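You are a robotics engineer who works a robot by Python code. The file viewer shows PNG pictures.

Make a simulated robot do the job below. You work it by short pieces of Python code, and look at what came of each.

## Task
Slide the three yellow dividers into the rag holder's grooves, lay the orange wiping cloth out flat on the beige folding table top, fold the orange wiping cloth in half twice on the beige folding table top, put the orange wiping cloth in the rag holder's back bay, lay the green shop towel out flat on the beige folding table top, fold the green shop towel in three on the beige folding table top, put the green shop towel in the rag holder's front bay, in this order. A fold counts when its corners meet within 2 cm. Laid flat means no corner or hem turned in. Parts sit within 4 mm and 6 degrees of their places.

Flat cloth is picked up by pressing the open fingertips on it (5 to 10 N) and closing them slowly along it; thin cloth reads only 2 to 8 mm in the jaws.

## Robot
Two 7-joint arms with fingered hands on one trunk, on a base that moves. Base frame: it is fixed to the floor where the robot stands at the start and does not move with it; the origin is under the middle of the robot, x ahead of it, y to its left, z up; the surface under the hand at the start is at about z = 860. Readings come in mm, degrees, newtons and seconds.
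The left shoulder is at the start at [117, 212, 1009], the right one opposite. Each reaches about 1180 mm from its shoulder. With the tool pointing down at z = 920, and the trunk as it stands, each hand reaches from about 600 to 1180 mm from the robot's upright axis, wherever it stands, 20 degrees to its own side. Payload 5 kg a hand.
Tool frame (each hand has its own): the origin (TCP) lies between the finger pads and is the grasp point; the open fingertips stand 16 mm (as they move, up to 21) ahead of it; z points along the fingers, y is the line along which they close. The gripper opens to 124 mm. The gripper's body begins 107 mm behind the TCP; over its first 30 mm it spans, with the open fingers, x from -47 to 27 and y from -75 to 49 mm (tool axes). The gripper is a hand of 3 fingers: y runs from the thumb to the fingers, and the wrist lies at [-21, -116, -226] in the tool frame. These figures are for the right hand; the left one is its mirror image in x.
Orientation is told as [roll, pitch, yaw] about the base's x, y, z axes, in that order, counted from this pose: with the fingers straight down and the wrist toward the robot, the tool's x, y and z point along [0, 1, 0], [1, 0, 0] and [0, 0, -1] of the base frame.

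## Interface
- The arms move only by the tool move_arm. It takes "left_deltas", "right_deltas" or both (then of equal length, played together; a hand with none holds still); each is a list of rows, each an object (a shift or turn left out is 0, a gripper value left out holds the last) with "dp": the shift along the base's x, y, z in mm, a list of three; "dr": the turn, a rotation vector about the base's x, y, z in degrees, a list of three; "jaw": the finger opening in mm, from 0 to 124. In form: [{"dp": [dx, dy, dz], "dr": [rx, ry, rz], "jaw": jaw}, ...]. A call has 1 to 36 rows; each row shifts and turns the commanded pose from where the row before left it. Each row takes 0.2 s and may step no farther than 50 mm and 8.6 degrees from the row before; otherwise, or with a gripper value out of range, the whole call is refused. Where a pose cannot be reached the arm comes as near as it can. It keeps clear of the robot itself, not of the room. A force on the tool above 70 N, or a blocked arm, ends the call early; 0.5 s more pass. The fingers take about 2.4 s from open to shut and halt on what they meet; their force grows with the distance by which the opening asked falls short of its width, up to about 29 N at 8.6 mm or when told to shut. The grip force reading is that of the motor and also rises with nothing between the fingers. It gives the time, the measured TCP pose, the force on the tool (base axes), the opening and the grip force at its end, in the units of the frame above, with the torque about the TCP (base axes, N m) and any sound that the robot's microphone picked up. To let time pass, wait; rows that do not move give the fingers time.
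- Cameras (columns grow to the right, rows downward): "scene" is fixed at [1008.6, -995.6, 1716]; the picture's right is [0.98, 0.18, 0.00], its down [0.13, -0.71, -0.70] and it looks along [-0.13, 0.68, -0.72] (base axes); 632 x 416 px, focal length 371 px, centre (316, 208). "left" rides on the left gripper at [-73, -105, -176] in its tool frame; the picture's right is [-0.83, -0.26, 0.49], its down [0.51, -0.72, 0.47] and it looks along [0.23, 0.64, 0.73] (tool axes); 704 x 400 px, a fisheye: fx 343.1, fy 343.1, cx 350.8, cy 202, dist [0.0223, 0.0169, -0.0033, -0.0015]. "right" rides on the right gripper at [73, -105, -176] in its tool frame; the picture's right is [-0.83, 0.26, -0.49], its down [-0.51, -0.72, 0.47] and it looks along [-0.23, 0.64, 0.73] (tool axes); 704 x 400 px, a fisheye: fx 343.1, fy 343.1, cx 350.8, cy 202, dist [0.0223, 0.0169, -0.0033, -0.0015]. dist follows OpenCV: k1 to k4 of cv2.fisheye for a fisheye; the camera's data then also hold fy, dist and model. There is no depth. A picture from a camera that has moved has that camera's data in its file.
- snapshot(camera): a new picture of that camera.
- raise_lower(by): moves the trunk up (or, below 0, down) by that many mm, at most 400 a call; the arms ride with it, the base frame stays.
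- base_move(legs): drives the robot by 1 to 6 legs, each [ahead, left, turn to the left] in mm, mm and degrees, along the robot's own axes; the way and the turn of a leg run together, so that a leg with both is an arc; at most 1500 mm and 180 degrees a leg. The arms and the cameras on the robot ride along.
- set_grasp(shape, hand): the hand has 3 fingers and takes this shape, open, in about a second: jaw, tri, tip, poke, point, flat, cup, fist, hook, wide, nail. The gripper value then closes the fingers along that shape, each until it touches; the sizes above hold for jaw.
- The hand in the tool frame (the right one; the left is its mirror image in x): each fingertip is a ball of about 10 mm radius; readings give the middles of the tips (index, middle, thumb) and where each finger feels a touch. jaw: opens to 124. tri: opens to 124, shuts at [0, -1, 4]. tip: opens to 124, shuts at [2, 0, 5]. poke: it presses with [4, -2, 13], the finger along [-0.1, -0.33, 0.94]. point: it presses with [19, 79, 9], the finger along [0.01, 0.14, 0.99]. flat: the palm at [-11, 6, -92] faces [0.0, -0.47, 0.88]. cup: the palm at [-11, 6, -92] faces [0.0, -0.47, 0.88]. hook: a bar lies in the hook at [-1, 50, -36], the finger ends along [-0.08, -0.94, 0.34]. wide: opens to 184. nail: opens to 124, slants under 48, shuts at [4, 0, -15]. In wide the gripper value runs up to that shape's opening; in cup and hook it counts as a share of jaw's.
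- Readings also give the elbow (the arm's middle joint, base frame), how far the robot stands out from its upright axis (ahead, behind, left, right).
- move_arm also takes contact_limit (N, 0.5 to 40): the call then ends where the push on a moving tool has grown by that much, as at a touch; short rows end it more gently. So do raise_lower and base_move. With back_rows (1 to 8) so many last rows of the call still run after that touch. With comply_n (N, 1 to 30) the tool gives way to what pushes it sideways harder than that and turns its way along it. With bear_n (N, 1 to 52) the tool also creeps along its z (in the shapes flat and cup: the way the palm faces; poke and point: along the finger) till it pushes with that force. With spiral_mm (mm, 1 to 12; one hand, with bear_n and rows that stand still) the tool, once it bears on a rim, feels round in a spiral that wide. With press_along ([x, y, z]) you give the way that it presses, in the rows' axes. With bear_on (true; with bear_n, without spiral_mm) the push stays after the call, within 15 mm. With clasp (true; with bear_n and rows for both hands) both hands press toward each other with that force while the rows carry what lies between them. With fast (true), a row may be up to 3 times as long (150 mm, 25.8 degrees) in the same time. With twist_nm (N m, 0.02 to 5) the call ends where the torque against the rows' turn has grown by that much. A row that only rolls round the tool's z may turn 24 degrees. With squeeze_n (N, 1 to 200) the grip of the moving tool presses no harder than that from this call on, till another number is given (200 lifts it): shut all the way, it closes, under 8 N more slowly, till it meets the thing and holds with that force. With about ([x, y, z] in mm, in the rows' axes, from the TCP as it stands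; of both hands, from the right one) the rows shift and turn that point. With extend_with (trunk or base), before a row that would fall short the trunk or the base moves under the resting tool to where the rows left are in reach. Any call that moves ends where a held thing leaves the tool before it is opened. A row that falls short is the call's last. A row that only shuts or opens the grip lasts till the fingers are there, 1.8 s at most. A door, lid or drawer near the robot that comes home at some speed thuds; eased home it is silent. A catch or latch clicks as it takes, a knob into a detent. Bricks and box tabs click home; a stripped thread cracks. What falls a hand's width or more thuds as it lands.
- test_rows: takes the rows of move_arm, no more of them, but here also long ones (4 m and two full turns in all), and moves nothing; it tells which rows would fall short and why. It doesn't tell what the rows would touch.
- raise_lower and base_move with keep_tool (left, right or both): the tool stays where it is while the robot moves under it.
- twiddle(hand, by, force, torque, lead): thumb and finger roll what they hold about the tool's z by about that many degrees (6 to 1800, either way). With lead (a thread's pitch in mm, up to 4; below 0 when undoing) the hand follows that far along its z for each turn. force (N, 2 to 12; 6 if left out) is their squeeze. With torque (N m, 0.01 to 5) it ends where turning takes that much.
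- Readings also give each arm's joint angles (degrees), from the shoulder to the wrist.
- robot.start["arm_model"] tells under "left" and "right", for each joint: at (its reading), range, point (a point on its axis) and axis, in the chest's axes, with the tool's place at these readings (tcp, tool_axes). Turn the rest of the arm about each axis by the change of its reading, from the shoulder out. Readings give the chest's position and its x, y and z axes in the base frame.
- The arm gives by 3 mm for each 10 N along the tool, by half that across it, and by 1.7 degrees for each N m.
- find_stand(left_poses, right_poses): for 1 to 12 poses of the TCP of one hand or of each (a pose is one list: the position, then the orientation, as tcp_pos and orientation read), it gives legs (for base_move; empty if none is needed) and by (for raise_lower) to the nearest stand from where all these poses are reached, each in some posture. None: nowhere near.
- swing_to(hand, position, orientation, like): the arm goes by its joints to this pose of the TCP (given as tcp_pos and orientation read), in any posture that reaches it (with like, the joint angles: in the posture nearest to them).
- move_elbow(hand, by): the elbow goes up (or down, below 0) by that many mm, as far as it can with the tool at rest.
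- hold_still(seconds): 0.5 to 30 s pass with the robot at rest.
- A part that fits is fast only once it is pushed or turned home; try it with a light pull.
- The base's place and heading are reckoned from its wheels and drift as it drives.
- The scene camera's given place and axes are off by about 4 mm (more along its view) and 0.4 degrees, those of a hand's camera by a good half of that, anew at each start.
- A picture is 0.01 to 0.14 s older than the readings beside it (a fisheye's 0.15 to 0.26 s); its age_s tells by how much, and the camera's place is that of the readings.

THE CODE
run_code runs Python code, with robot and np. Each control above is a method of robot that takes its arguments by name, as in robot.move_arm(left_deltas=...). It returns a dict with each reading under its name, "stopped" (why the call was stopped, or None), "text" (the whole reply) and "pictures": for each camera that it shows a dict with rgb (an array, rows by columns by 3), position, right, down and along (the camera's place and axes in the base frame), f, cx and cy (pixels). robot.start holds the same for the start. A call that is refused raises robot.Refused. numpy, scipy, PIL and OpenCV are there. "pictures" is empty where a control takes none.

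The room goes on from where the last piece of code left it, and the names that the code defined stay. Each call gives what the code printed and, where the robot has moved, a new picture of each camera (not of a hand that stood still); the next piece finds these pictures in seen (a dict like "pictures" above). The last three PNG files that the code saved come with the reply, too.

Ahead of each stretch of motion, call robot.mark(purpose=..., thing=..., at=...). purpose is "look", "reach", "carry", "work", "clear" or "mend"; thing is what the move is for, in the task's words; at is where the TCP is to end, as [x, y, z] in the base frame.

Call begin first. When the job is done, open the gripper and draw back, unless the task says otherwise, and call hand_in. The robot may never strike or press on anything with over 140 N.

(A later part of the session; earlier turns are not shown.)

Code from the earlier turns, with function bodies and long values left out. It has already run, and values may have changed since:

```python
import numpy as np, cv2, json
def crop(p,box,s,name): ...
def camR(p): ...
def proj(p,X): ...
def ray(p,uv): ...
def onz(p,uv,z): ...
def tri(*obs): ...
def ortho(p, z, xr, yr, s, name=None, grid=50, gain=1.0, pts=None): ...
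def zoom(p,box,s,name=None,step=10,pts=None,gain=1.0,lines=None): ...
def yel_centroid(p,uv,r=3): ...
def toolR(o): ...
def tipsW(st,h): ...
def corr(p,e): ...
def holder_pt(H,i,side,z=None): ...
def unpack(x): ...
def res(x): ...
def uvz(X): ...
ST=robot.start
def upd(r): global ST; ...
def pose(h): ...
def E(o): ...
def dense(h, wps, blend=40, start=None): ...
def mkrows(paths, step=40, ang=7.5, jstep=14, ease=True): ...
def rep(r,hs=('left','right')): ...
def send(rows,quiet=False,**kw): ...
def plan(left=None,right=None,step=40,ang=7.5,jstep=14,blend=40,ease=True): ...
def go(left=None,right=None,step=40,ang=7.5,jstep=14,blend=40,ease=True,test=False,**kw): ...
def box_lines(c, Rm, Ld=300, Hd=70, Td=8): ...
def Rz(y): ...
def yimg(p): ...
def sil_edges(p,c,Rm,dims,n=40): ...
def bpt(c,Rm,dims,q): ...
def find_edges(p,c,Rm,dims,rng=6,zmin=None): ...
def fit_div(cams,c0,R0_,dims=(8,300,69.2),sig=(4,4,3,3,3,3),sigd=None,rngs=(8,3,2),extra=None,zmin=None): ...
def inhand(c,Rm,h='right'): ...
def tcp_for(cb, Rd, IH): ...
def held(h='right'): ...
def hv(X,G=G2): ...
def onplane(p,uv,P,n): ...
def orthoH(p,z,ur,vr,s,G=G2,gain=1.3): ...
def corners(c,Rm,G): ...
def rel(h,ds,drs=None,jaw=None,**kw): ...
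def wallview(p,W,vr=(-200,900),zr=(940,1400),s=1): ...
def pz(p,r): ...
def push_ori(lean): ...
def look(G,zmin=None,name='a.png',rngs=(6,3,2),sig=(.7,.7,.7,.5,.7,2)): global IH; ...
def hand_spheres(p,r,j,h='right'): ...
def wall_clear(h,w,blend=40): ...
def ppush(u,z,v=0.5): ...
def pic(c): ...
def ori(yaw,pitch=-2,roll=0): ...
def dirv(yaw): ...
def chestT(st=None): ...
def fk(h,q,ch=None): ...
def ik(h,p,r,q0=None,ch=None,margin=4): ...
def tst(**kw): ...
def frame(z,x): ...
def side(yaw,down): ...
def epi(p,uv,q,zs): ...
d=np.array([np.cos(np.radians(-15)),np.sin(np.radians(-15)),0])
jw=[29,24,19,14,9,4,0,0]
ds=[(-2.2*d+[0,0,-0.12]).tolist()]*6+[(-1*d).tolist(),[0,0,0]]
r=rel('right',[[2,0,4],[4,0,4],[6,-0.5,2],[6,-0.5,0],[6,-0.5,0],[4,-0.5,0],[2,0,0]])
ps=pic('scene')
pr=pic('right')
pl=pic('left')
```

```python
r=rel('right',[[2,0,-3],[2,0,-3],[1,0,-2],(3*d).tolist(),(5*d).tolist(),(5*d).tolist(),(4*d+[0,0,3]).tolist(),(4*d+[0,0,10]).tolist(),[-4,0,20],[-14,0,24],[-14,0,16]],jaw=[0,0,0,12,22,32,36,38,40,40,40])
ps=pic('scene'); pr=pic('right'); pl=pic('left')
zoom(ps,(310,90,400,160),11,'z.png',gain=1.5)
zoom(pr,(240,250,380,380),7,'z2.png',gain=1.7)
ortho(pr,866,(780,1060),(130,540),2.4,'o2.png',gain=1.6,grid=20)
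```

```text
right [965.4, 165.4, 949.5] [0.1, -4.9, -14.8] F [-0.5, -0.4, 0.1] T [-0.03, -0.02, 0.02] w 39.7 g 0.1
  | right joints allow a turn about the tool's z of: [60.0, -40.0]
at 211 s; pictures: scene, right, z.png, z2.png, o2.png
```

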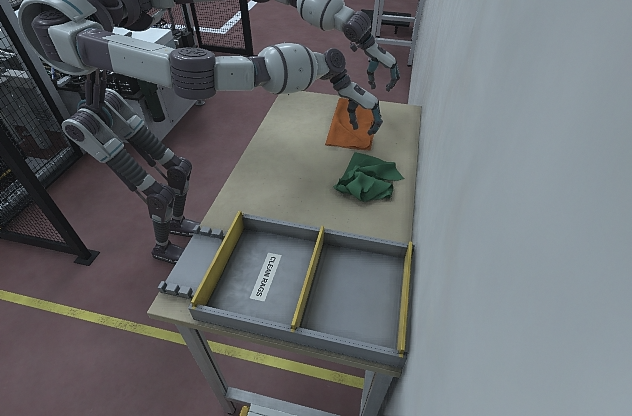

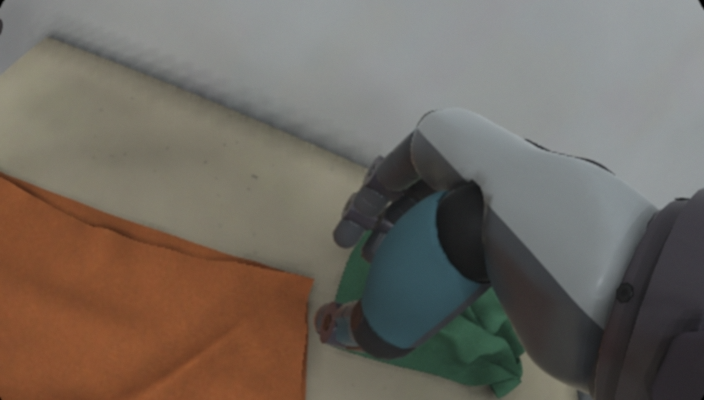

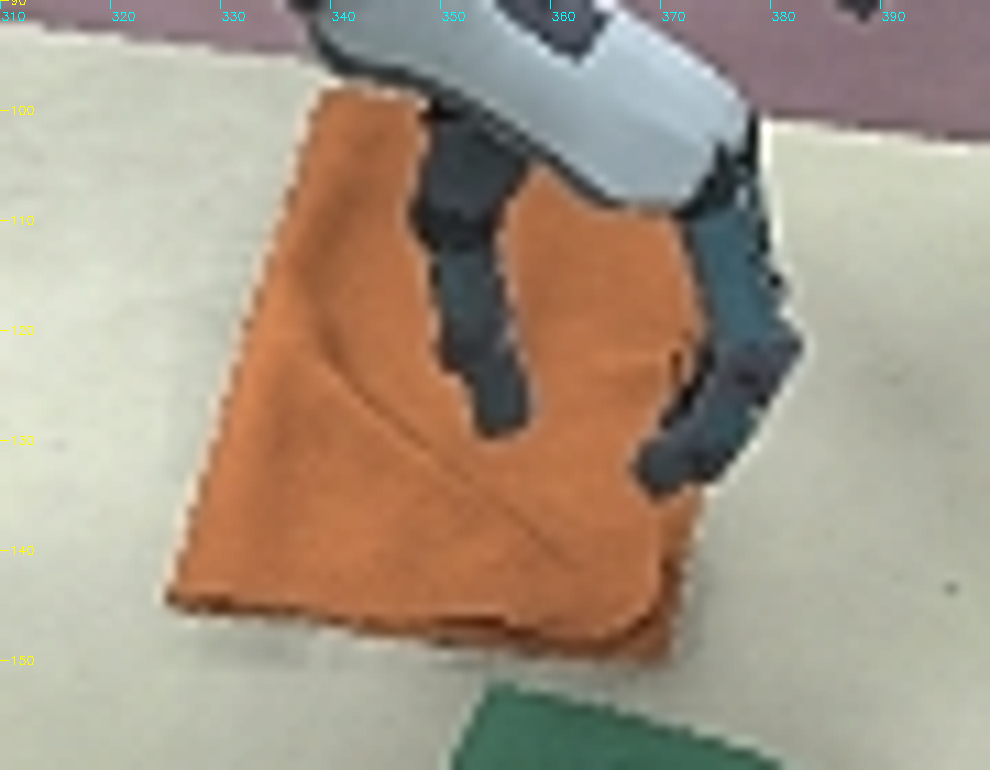

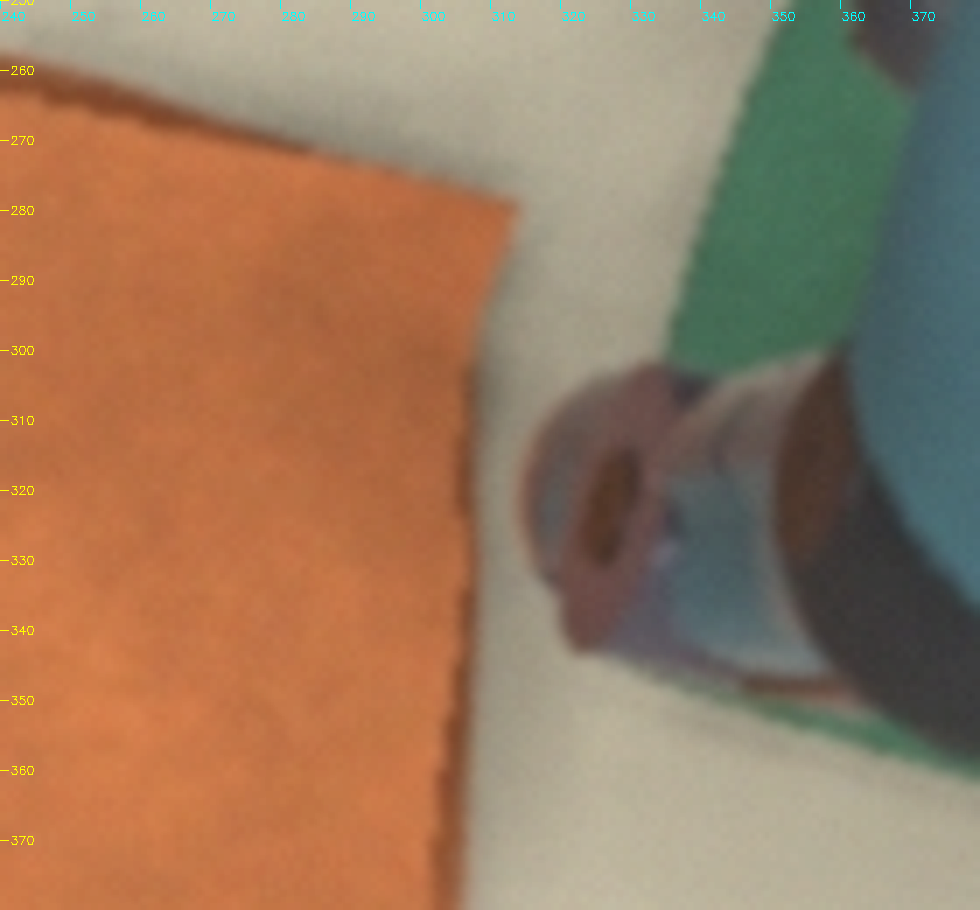

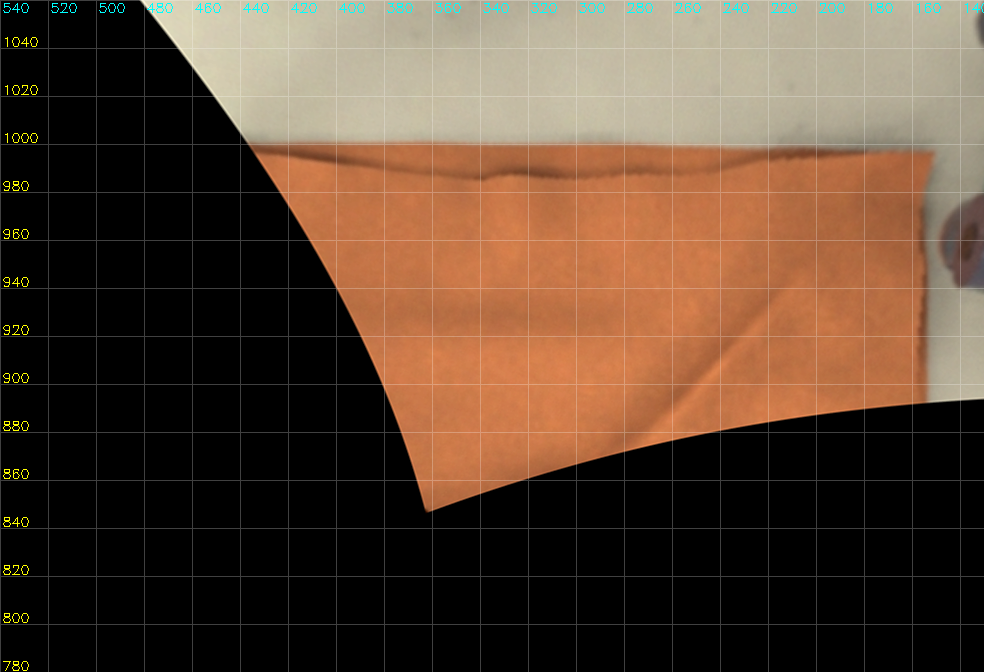

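```python
print('B top',tri((pr,(314,279)),(ps,(369.3,146))),'C',onz(ps,(370.5,150),861))
print('F1 right end',onz(ps,(325,144.7),865),'F1 left end',onz(ps,(339,98.5),868))
for yw in (-90,-80,-70):
    WL=[([960,470,965],ori(yw/2,-2),54),([912,458,930],ori(yw,-2),54),([912,458,880],ori(yw,-2),54),([912,330,975],ori(yw,3),None),([912,200,890],ori(yw,8),None),([912,150,890],ori(yw,-2),None)]
    r=tst(left=WL,step=45,blend=0); print(yw,r['text'][:600])
for yw in (90,):
    WL=[([960,470,965],ori(yw/2,-2),54),([912,458,930],ori(yw,-2),54),([912,458,880],ori(yw,-2),54),([912,330,975],ori(yw,-3),None),([912,200,890],ori(yw,-8),None),([912,150,890],ori(yw,-2),None)]
    r=tst(left=WL,step=45,blend=0); print(yw,r['text'][:600])
print({k:ST[k] for k in ST if 'joint' in k or 'chest' in k or 'trunk' in k or 'stands' in k})
```

```text
B top (array([991.18, 156.22, 878.04]), [0.6, 0.1]) C [998.03 155.88 861.  ]
F1 right end [825.32 150.56 865.  ] F1 left end [829.23 492.9  868.  ]
23 rows: left hand would fall short: row 21, 22, 23 (row 21: the arm would meet the other arm; short by 23.0 mm and 0.0 degrees; the last pose is in reach with the trunk moved by -50.0 mm; with extend_with the robot looks for a place from which the rows are in reach)
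-90 left hand would fall short: row 21, 22, 23 (row 21: the arm would meet the other arm; short by 23.0 mm and 0.0 degrees; the last pose is in reach with the trunk moved by -50.0 mm; with extend_with the robot looks for a place from which the rows are in reach)
left fingertips at the last pose, as now bent (base frame): [[904.0, 121.0, 887.0], [928.0, 122.0, 887.0], [913.0, 182.0, 887.0]]
22 rows: left hand would fall short: row 20, 21, 22 (row 20: the arm would meet the other arm; short by 21.0 mm and 0.0 degrees; the last pose is in reach with the trunk moved by -200.0 mm; with extend_with the robot looks for a place from which the rows are in reach)
-80 left hand would fall short: row 20, 21, 22 (row 20: the arm would meet the other arm; short by 21.0 mm and 0.0 degrees; the last pose is in reach with the trunk moved by -200.0 mm; with extend_with the robot looks for a place from which the rows are in reach)
left fingertips at the last pose, as now bent (base frame): [[909.0, 119.0, 887.0], [933.0, 125.0, 887.0], [907.0, 181.0, 887.0]]
21 rows: left hand would fall short: row 19, 20, 21 (row 19: the arm would meet the other arm; short by 31.0 mm and 1.0 degrees; the last pose is in reach with the trunk moved by -150.0 mm; with extend_with the robot looks for a place from which the rows are in reach)
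-70 left hand would fall short: row 19, 20, 21 (row 19: the arm would meet the other arm; short by 31.0 mm and 1.0 degrees; the last pose is in reach with the trunk moved by -150.0 mm; with extend_with the robot looks for a place from which the rows are in reach)
left fingertips at the last pose, as now bent (base frame): [[915.0, 119.0, 887.0], [937.0, 128.0, 887.0], [902.0, 179.0, 887.0]]
23 rows: left hand would fall short: row 15, 16, 17, 18, 19, 20, 21, 22, 23 (row 15: the arm would meet the other arm; short by 29.0 mm and 0.0 degrees; the last pose is in reach with the trunk moved by -150.0 mm; with extend_with the robot looks for a place from which
90 left hand would fall short: row 15, 16, 17, 18, 19, 20, 21, 22, 23 (row 15: the arm would meet the other arm; short by 29.0 mm and 0.0 degrees; the last pose is in reach with the trunk moved by -150.0 mm; with extend_with the robot looks for a place from which the rows are in reach)
left fingertips at the last pose, as now bent (base frame): [[922.0, 181.0, 887.0], [898.0, 180.0, 887.0], [913.0, 120.0, 887.0]]
{'left_joint angles': [118.3, 29.1, -110.3, 53.5, 82.2, -42.2, 33.5], 'right_joint angles': [113.9, 17.4, -100.5, 64.1, -127.5, 63.5, -104.6], "right joints allow a turn about the tool's z of": [60.0, -40.0], 'trunk travel left (down, up)': [-455.0, 109.0], 'stands out': [1112.0, 260.0, 503.0, 410.0], 'chest position': [19.5, 204.6, 1271.1], 'chest axes': [[0.904, 0.0042, -0.4275], [-0.0047, 1.0, -0.0002], [0.4275, 0.0022, 0.904]]}
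at 211 s; pictures: scene
```

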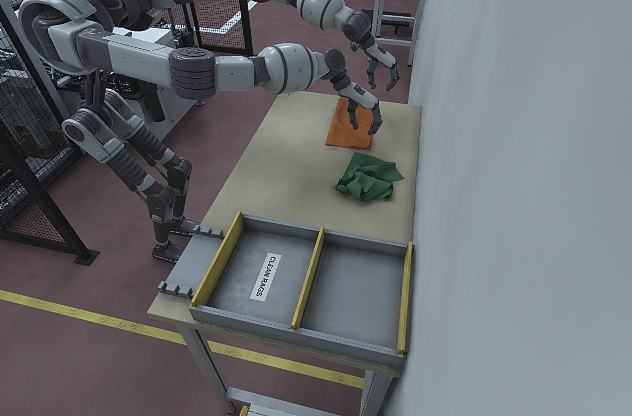

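```python
WR=[([1000,164,910],ori(-4,-6),26),([1009,163,886],ori(0,-6),26)]
WL=[([975,470,962],ori(-25,-2),50),([935,462,955],ori(-55,-2),54)]
r=tst(left=WL,right=WR,step=25,blend=15)
if 'every row' in r['text']:
    robot.mark(purpose='work',thing='orange wiping cloth',at=[1009,163,879])
    r=go(left=WL,right=WR,step=25,blend=15)
    r=rel('right',[[0,0,-3],[0,0,-2],[0,0,0],[0,0,0],[0,0,0]],bear_n=5)
    print(tipsW(ST,'right'))
    ps=pic('scene'); pr=pic('right'); pl=pic('left')
    zoom(ps,(330,120,385,160),18,'z2.png',gain=1.5,step=5)
    ortho(pl,866,(780,1060),(130,540),2.4,'o.png',gain=1.8,grid=20)
```

```text
9 rows: every row is in reach
left [935.4, 462.8, 956.0] [0.2, -1.9, -55.1] F [-0.3, -0.4, 0.1] T [-0.03, 0.03, 0.01] w 53.2 g 0.0
right [1011.0, 163.6, 889.6] [-0.3, -5.9, -0.1] F [0.3, -0.3, 0.1] T [0.0, 0.01, -0.01] w 26.6 g 0.0
  | left joints allow a turn about the tool's z of: [20.0, -160.0] / right joints allow a turn about the tool's z of: [50.0, -20.0]
right [1011.8, 163.2, 879.6] [-0.3, -5.8, 0.0] F [-1.9, 0.3, 4.6] T [0.01, 0.17, 0.03] w 24.8 g 0.0
  | right joints allow a turn about the tool's z of: [50.0, -20.0]
[[1035.16  170.68  877.21]
 [1034.56  147.28  877.17]
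 [ 988.55  163.68  873.01]]
at 215 s; pictures: scene, right, left, z2.png, o.png
```

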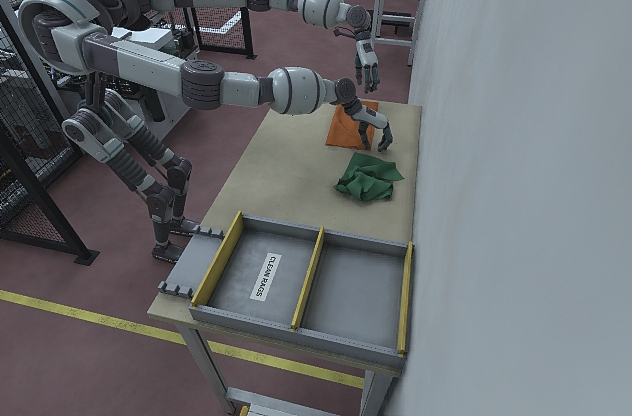

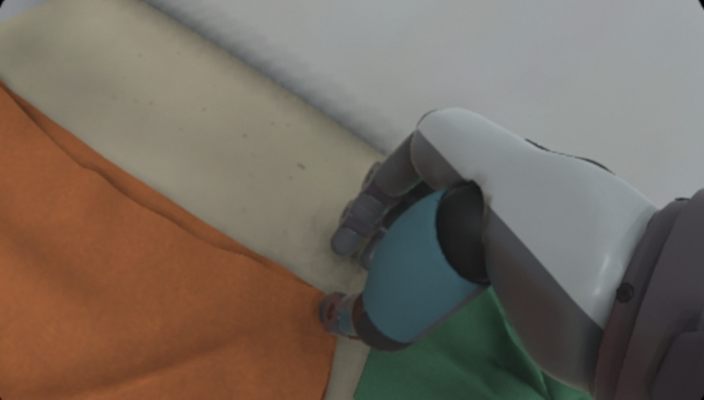

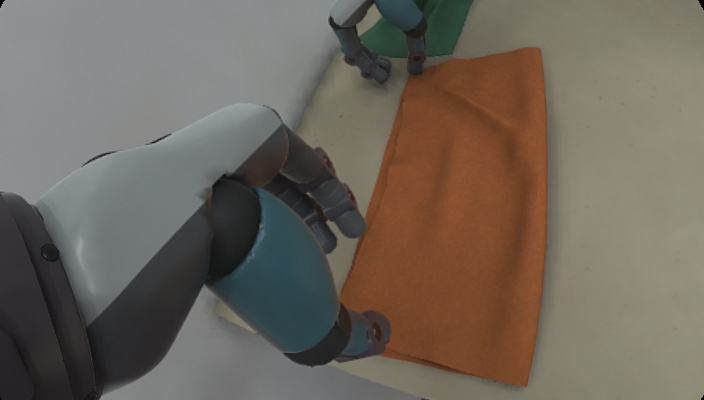

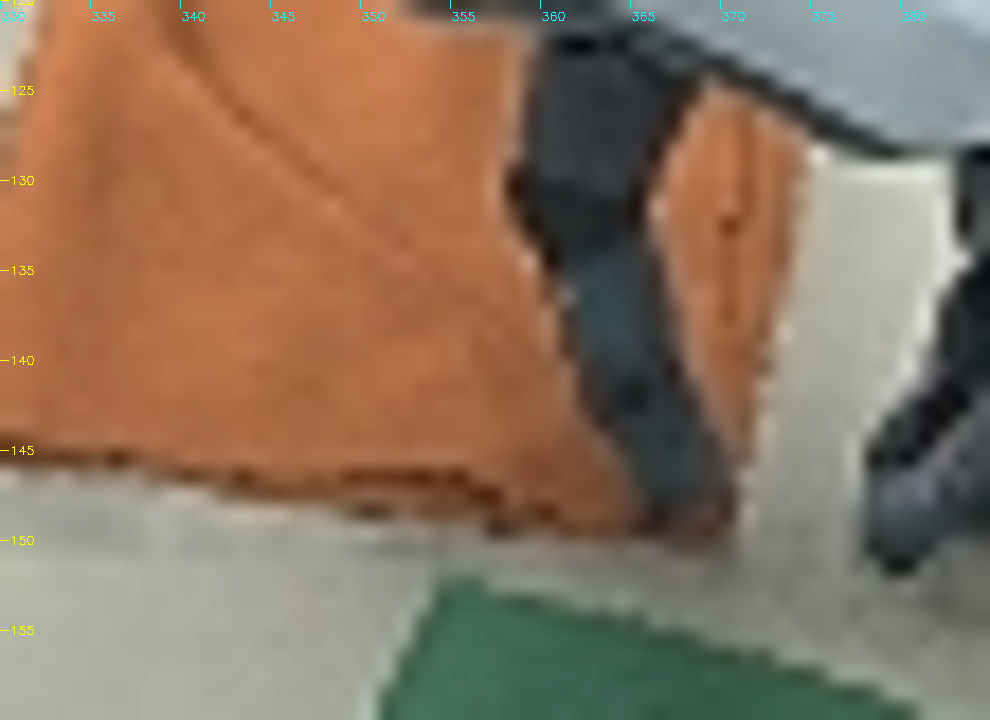

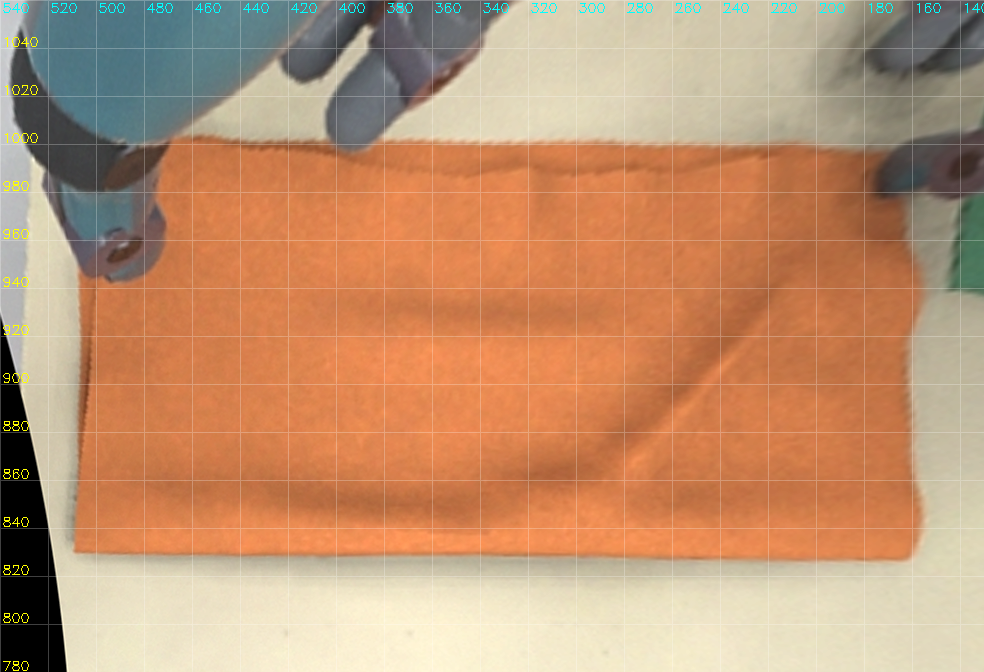

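```python
WR=[([1006,163,925],ori(0,-4),30),([900,90,985],ori(0,-2),40),([800,20,1000],ori(0,-2),44)]
WL=[([932,461,950],ori(-62,-2),54),([924,459,932],ori(-80,-2),54),([920,458,915],ori(-90,-2),54)]
r=tst(left=WL,right=WR,step=35,blend=25)
if 'every row' in r['text']:
    robot.mark(purpose='reach',thing='orange wiping cloth',at=[920,458,880])
    r=go(left=WL,right=WR,step=35,blend=25)
    print(tipsW(ST,'left'))
    ps=pic('scene'); pr=pic('right'); pl=pic('left')
    zoom(ps,(310,85,400,160),11,'z2.png',gain=1.5)
    ortho(pl,866,(780,1060),(130,540),2.4,'o.png',gain=1.8,grid=20,pts=tipsW(ST,'left'))
    ortho(pr,866,(780,1060),(130,540),2.4,'o2.png',gain=1.6,grid=20,pts=tipsW(ST,'left'))
```

```text
11 rows: every row is in reach
left [918.5, 455.6, 917.4] [-0.2, -2.0, -87.9] F [-0.7, 0.0, -0.4] T [0.0, 0.03, -0.01] w 53.4 g 0.1
right [800.2, 17.3, 995.5] [0.2, -2.3, -0.1] F [0.0, -0.6, -0.5] T [0.04, 0.0, 0.04] w 42.1 g 0.1
  | left joints allow a turn about the tool's z of: [0.0, -200.0] / right joints allow a turn about the tool's z of: [310.0, -30.0]
[[911.42 419.04 913.09]
 [935.99 420.36 913.49]
 [917.7  493.47 913.17]]
at 218 s; pictures: scene, right, left, z2.png, o.png, o2.png
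```

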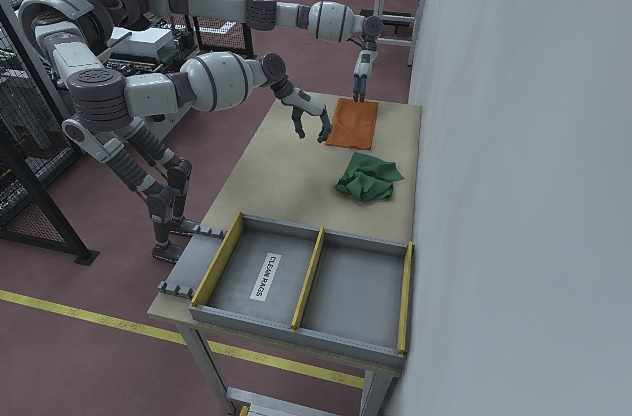

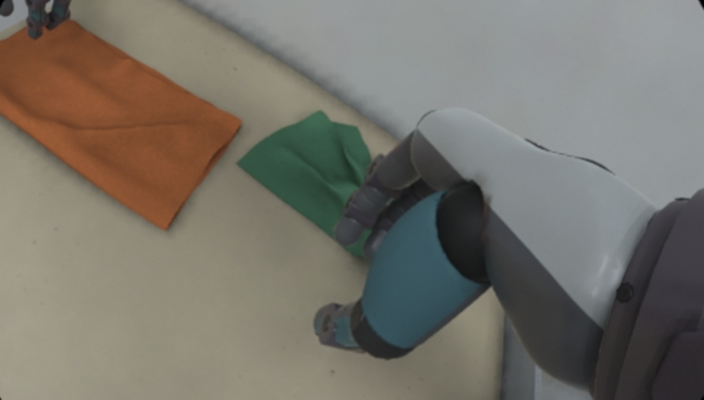

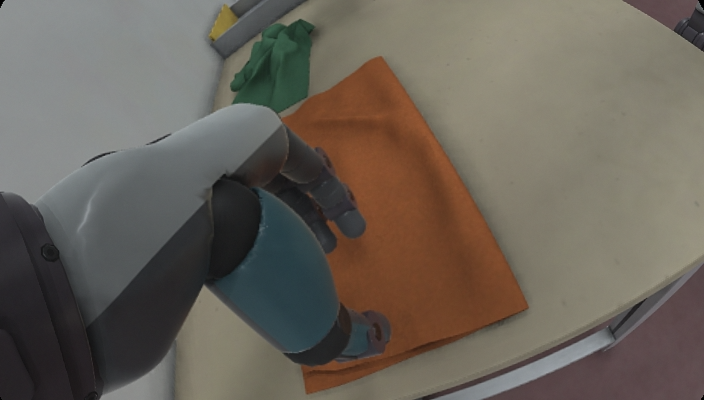

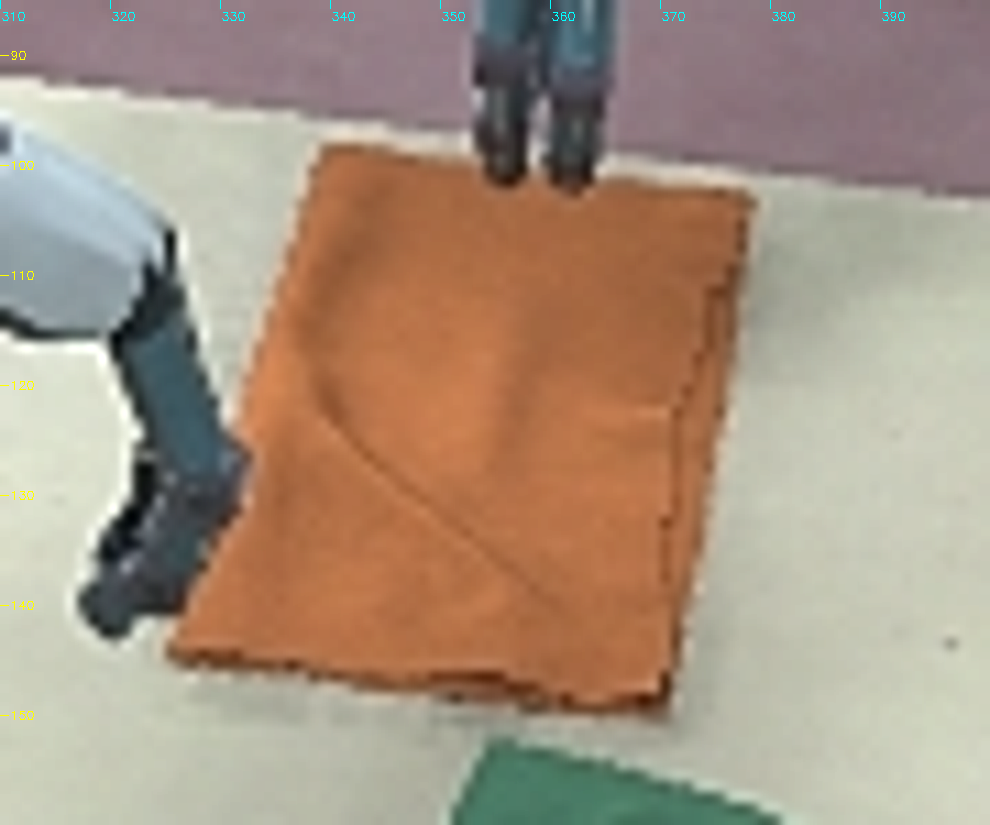

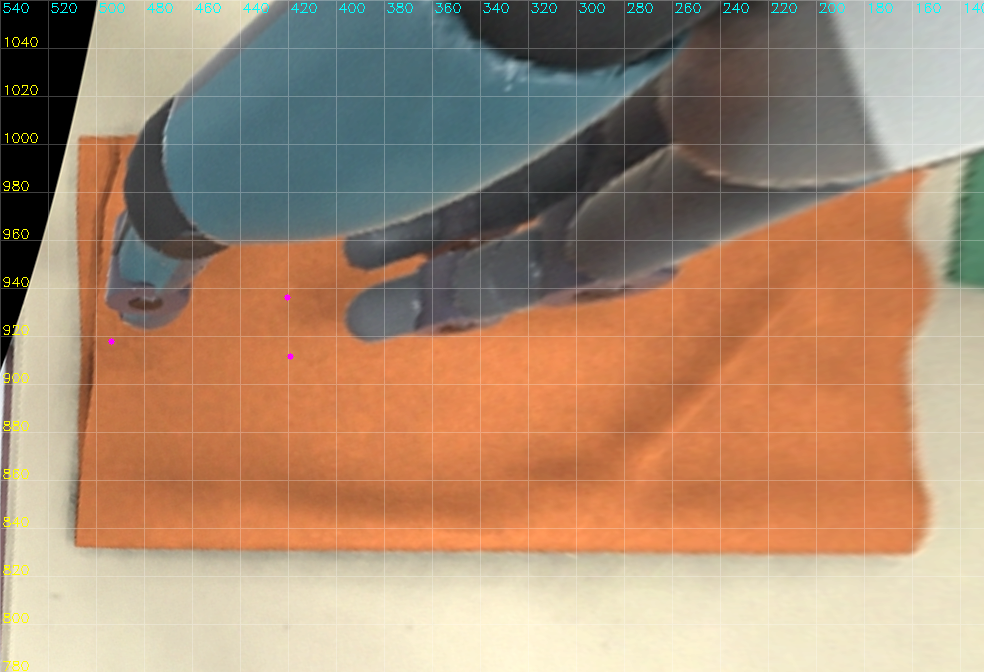

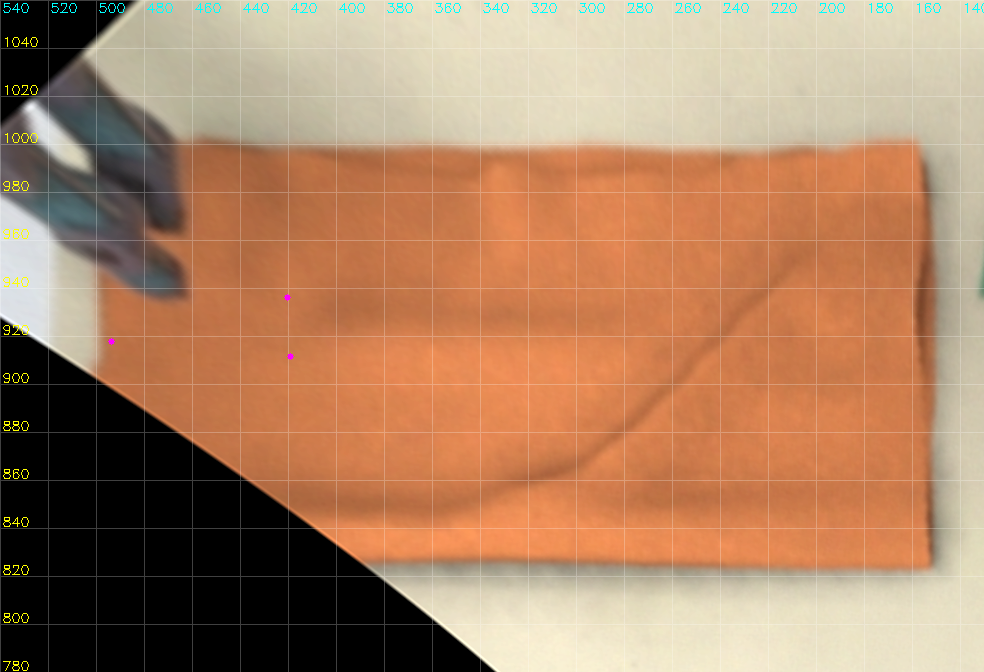

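```python
zoom(pl,(280,330,420,400),8,'z.png',gain=2.0)
zoom(ps,(360,92,390,122),30,'z2.png',gain=1.5,step=5)
zoom(pr,(190,95,270,185),10,'z3.png',gain=1.7)
```

```text
at 218 s; pictures: z.png, z2.png, z3.png
```

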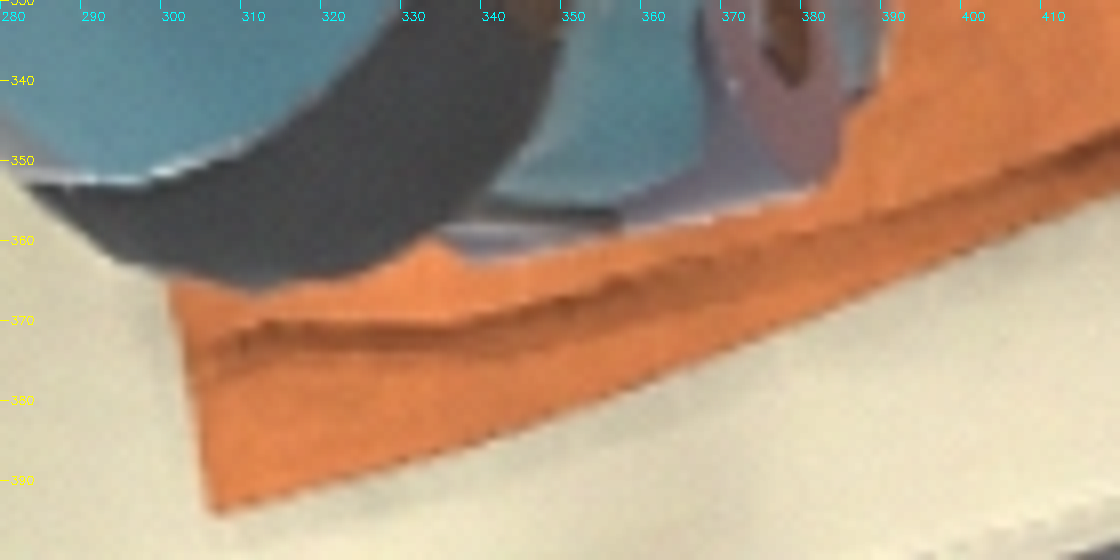

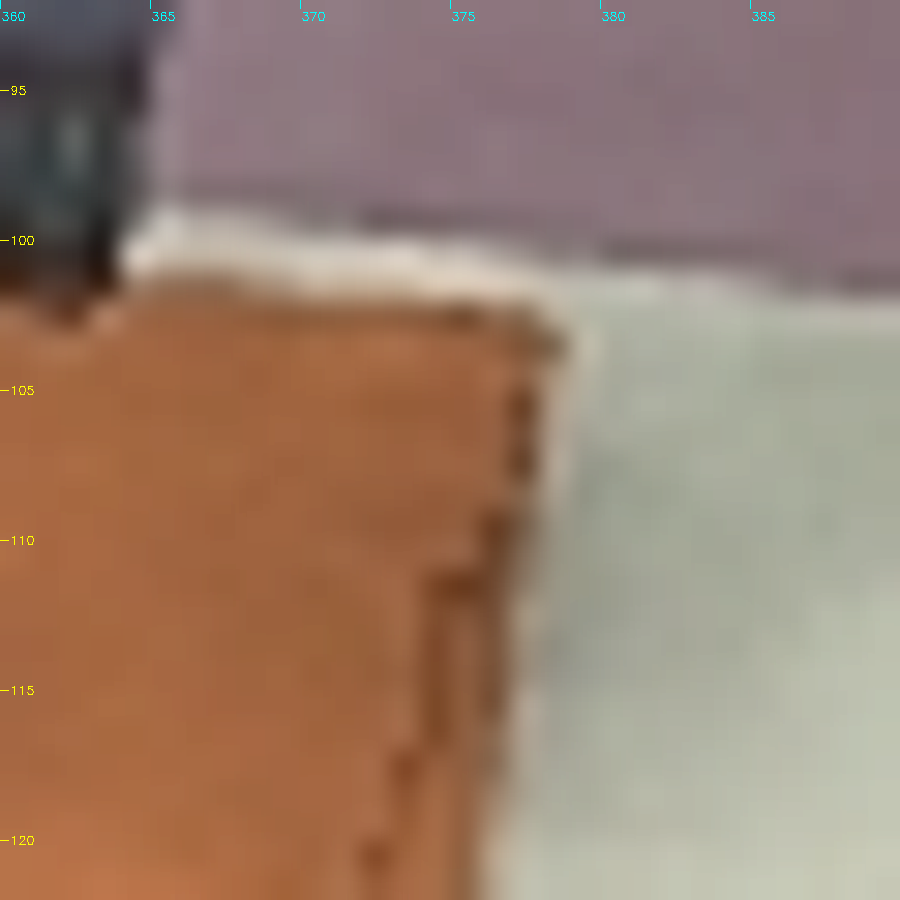

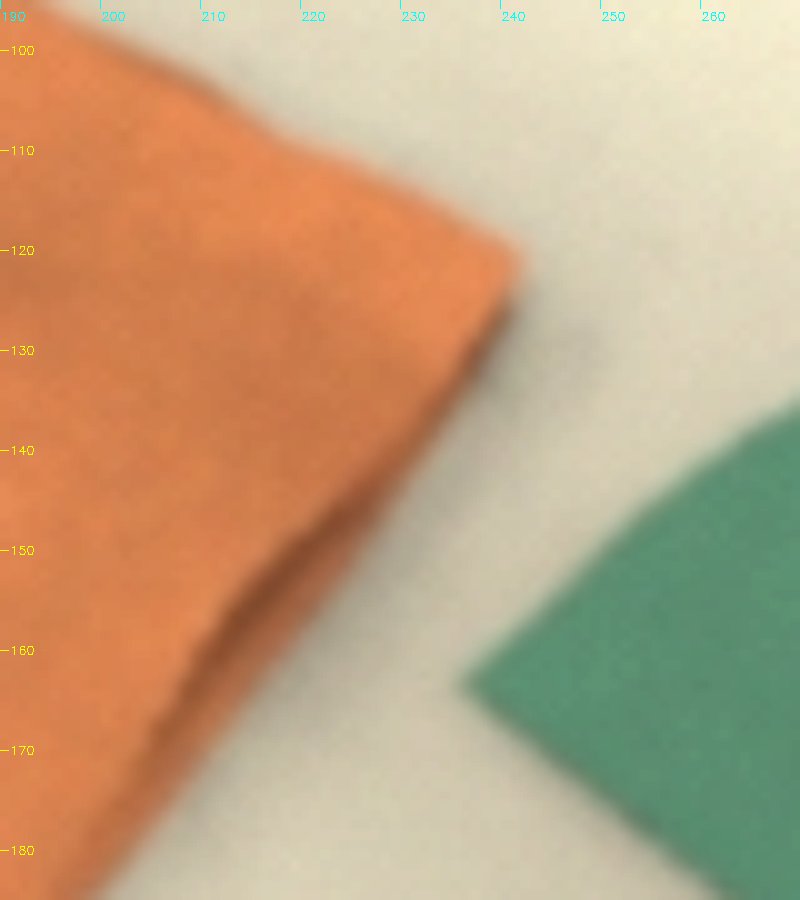

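```python
print('D',onz(pl,(306.5,395),861.5),'A',onz(pl,(303.5,376),866),tri((pl,(303.5,376)),(ps,(379,103.4))))
print('B',tri((pr,(242.8,120)),(ps,(370.4,147.3))),'C',onz(ps,(370.5,150),861.5), onz(pr,(242,124),861.5))
print('left hem top',[onz(pl,uv,866) for uv in ((360,364),(390,356),(420,346))],'low',[onz(pl,uv,861.5) for uv in ((360,378),(390,367),(420,354))])
print('F1 left end', onz(pl,(528,308),866), 'F1 right end',tri((pr,(166.5,230)),(ps,(325,144.7))))
```

```text
D [1006.19  506.36  861.5 ] A [1002.79  491.97  866.  ] (array([1005.24,  491.43,  863.95]), [1.1, 0.2])
B (array([996.14, 156.49, 872.49]), [0.3, 0.1]) C [998.03 155.21 861.5 ] [1000.14  156.2   861.5 ]
left hem top [array([952.88, 497.49, 866.  ]), array([929.33, 499.73, 866.  ]), array([906.92, 501.05, 866.  ])] low [array([957.69, 506.26, 861.5 ]), array([933.25, 506.04, 861.5 ]), array([909.9 , 505.12, 861.5 ])]
F1 left end [832.87 508.49 866.  ] F1 right end (array([825.22, 152.05, 864.  ]), [0.2, 0.0])
at 218 s; pictures: none, as the robot has not moved
```

```python
robot.mark(purpose='reach',thing='orange wiping cloth',at=[924,455,880])
r=rel('left',[[2,-0.5,-10],[2,-0.5,-12],[1,0,-8],[0,0,-3]],jaw=54,quiet=True)
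print(tipsW(ST,'left'))
robot.mark(purpose='work',thing='orange wiping cloth',at=[924,437,878])
jw=[54,54,54,49,44,39,34,29,24,19,14,8,0,0]
ds=[[0,0,-2],[0,0,-1],[0,0,0]]+[[0,-2,0]]*8+[[0,0,0]]*3
r=rel('left',ds,jaw=jw,bear_n=7,squeeze_n=16)
print(tipsW(ST,'left'))
ps=pic('scene'); pr=pic('right'); pl=pic('left')
zoom(ps,(310,85,400,160),11,'z2.png',gain=1.5)
zoom(pl,(280,180,560,400),4,'z.png',gain=2.0,step=20)
```

```text
[[910.22 419.54 914.39]
 [934.79 420.86 914.79]
 [916.5  493.97 914.47]]
left [916.1, 455.7, 910.1] [-0.2, -2.0, -87.9] F [1.0, 0.0, 0.3] T [-0.01, 0.0, -0.01] w 53.4 g 0.0
  | left hand out of reach, approached as far as the arm can: row 2 (row 2: the arm is stretched; short by 0.0 mm and 0.0 degrees) / left joints allow a turn about the tool's z of: [0.0, 0.0]
[[909.02 419.14 905.79]
 [933.59 420.46 906.19]
 [915.3  493.57 905.87]]
at 219 s; pictures: scene, left, z2.png, z.png
```

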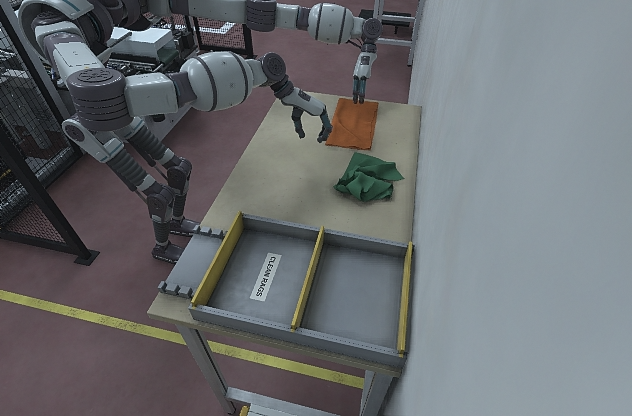

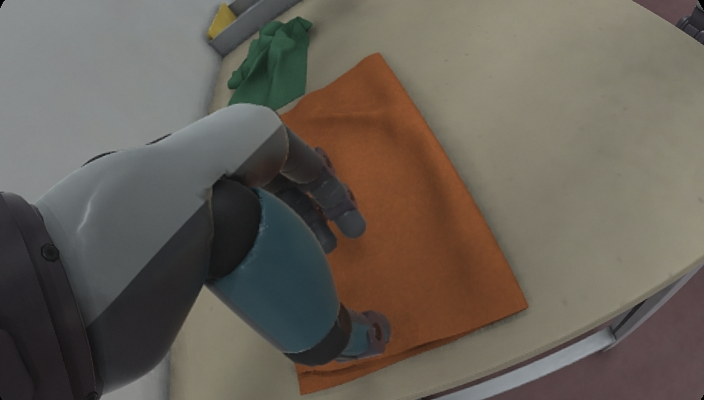

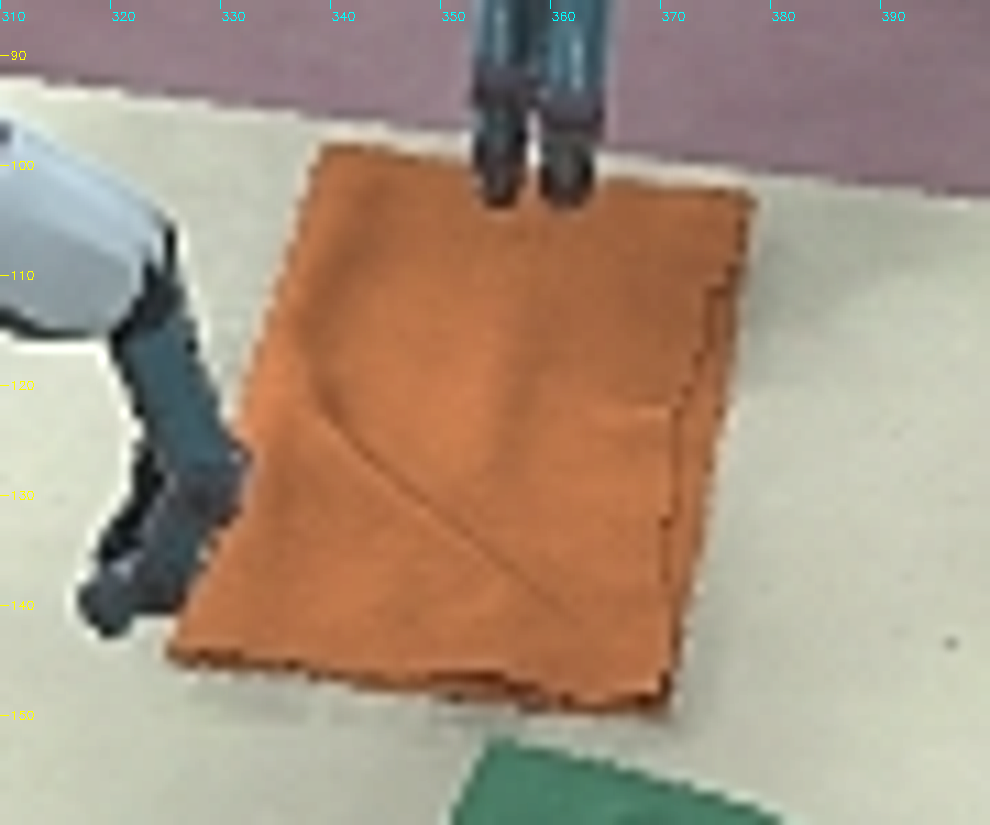

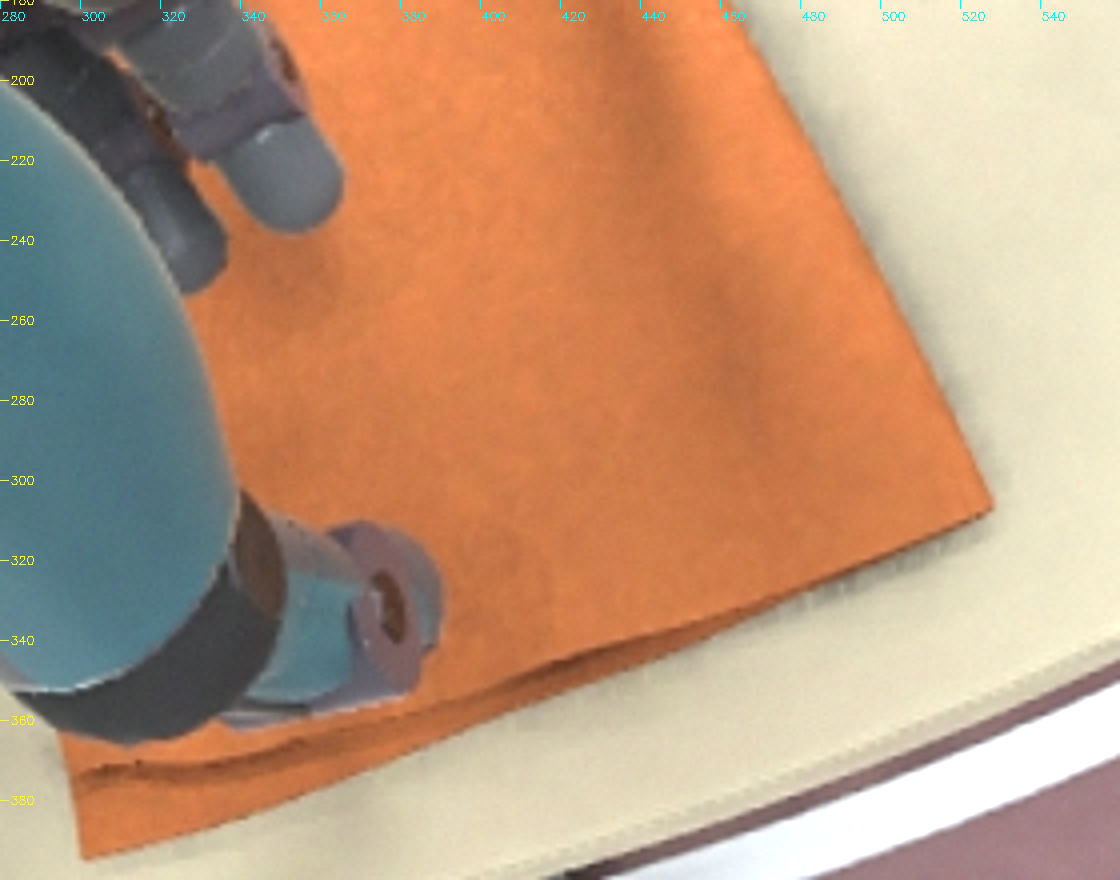

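```python
robot.mark(purpose='reach',thing='orange wiping cloth',at=[924,455,880])
r=upd(robot.raise_lower(by=-130,keep_tool='both')); rep(r)
print({k:ST[k] for k in ST if 'joint' in k or 'chest' in k or 'trunk' in k or 'stands' in k or 'elbow' in k})
WL=[([924,456,880],ori(-90,-2),54),([924,436,878],ori(-90,-2),None),([920,330,975],ori(-90,3),None),([918,200,890],ori(-90,8),None),([918,150,890],ori(-90,-2),None)]
r=tst(left=WL,step=25,blend=0)
```

```text
left [916.1, 455.8, 910.2] [-0.2, -2.0, -87.9] F [0.6, 0.7, 1.0] T [0.02, -0.02, 0.01] w 53.4 g 0.1
right [799.8, 18.0, 997.1] [0.2, -2.3, -0.1] F [-0.4, 0.4, -1.2] T [0.02, 0.0, 0.0] w 42.1 g 0.2
  | left hand out of reach, approached as far as the arm can: row 1
{'left_joint angles': [106.4, 13.8, -80.2, 8.1, 120.1, -87.0, -97.7], 'left_elbow': [504.0, 496.9, 1194.7], 'right_joint angles': [118.7, 47.6, -99.9, 101.2, -124.5, 61.6, -114.6], 'right_elbow': [387.1, -335.5, 1275.9], 'trunk travel left (down, up)': [-455.0, 109.0], 'stands out': [1012.0, 260.0, 465.0, 627.0], 'chest position': [19.4, 204.0, 1270.2], 'chest axes': [[0.9042, 0.0041, -0.427], [-0.0047, 1.0, -0.0002], [0.427, 0.0022, 0.9042]]}
21 rows: left hand would fall short: row 2, 3, 4 (row 2: the arm is stretched; short by 8.0 mm and 1.0 degrees; the last pose is in reach with the trunk moved by -50.0 mm; with extend_with the robot looks for a place from which the rows are in reach)
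at 220 s; pictures: scene
```

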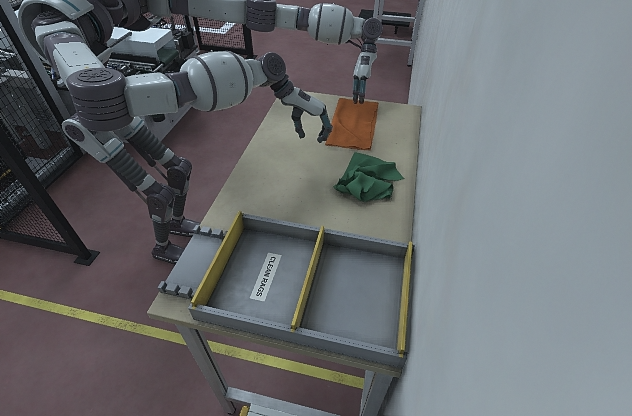

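```python
print([(j['at'],j['range']) for j in robot.start['arm_model']['left']['joints']] if 'joints' in robot.start['arm_model']['left'] else robot.start['arm_model']['left'].keys())
for dz,dx in ((0,0),(50,0),(130,0),(200,0),(0,-60),(0,-100),(130,-60)):
    out=[]
    for P in ([924,456,878],[918,200,885]):
        try: q=ik('left',np.array(P)+[dx,0,dz],ori(-90,-2))
        except Exception as e: q=e
        out.append(q)
    print(dz,dx,out)
```

```text
dict_keys(['at', 'range', 'point', 'axis', 'slides', 'tcp', 'tool_axes'])
0 0 [(array([ 104.43,   14.03,  -80.33,    8.94,  120.2 ,  -84.44, -100.49]), np.float64(9.869186554614444)), (array([104.35,   1.95, -81.72,  16.75, 118.5 , -74.53, -83.86]), np.float64(0.015122843559946426))]
50 0 [(array([107.52,  14.12, -80.34,   8.94, 119.89, -87.77, -98.43]), np.float64(4.950890351437314)), (array([106.94,   5.92, -82.  ,  25.19, 118.16, -74.75, -78.  ]), np.float64(0.014609852582693436))]
130 0 [(array([112.53,  14.18, -80.58,   8.94, 119.75, -92.41, -95.21]), np.float64(0.7721338959653457)), (array([111.63,   7.98, -81.74,  29.64, 118.45, -77.47, -72.91]), np.float64(0.01429450927672064))]
200 0 [(array([116.95,  14.18, -80.68,   8.94, 119.64, -95.8 , -92.46]), np.float64(0.9132586432505613)), (array([115.98,   7.72, -81.22,  29.11, 119.11, -81.  , -70.5 ]), np.float64(0.013925716084005236))]
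0 -60 [(array([101.08,  31.44, -80.77,  44.2 , 119.55, -76.59, -85.25]), np.float64(0.013826313643896993)), (array([102.36,  17.85, -84.05,  50.83, 114.98, -65.03, -67.39]), np.float64(0.01609008959075787))]
0 -100 [(array([ 99.86,  38.32, -81.32,  57.59, 118.97, -72.64, -79.89]), np.float64(0.014421720863490393)), (array([101.76,  23.28, -84.93,  62.81, 112.74, -61.54, -61.14]), np.float64(0.017204026300556167))]
130 -60 [(array([109.08,  34.21, -80.19,  49.74, 119.94, -81.98, -77.54]), np.float64(0.013393646698978204)), (array([110.33,  19.84, -82.81,  55.38, 116.25, -70.48, -60.47]), np.float64(0.015617947154727885))]
at 220 s; pictures: none, as the robot has not moved
```

```python
robot.mark(purpose='reach',thing='orange wiping cloth',at=[924,455,880])
r=upd(robot.base_move(legs=[[70,0,0]],keep_tool='both')); rep(r)
print({k:ST[k] for k in ST if 'joint' in k or 'chest' in k or 'trunk' in k or 'stands' in k or 'elbow' in k or 'robot' in k})
```

```text
left [917.5, 454.6, 910.4] [-0.4, -2.1, -88.0] F [0.3, 0.3, 0.0] T [-0.01, 0.01, 0.01] w 53.4 g 0.1
right [801.0, 18.0, 996.2] [0.2, -2.2, -0.1] F [-0.1, 1.1, 0.4] T [0.04, -0.02, 0.0] w 42.1 g 0.0
  | cut short: leg 1
{'left_joint angles': [106.8, 11.1, -82.1, 2.3, 122.1, -88.5, -100.4], 'left_elbow': [509.7, 476.7, 1195.2], 'right_joint angles': [118.7, 47.8, -100.0, 101.6, -124.7, 61.7, -114.5], 'right_elbow': [388.6, -338.8, 1275.1], 'trunk travel left (down, up)': [-454.0, 109.0], 'robot x, y, heading': [-27.4, 204.3, 0.2], 'stands out': [1012.0, 260.0, 461.0, 629.0], 'chest position': [21.6, 203.7, 1269.8], 'chest axes': [[0.9043, 0.0042, -0.4268], [-0.0047, 1.0, 0.0001], [0.4268, 0.0019, 0.9043]]}
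at 221 s; pictures: scene
```

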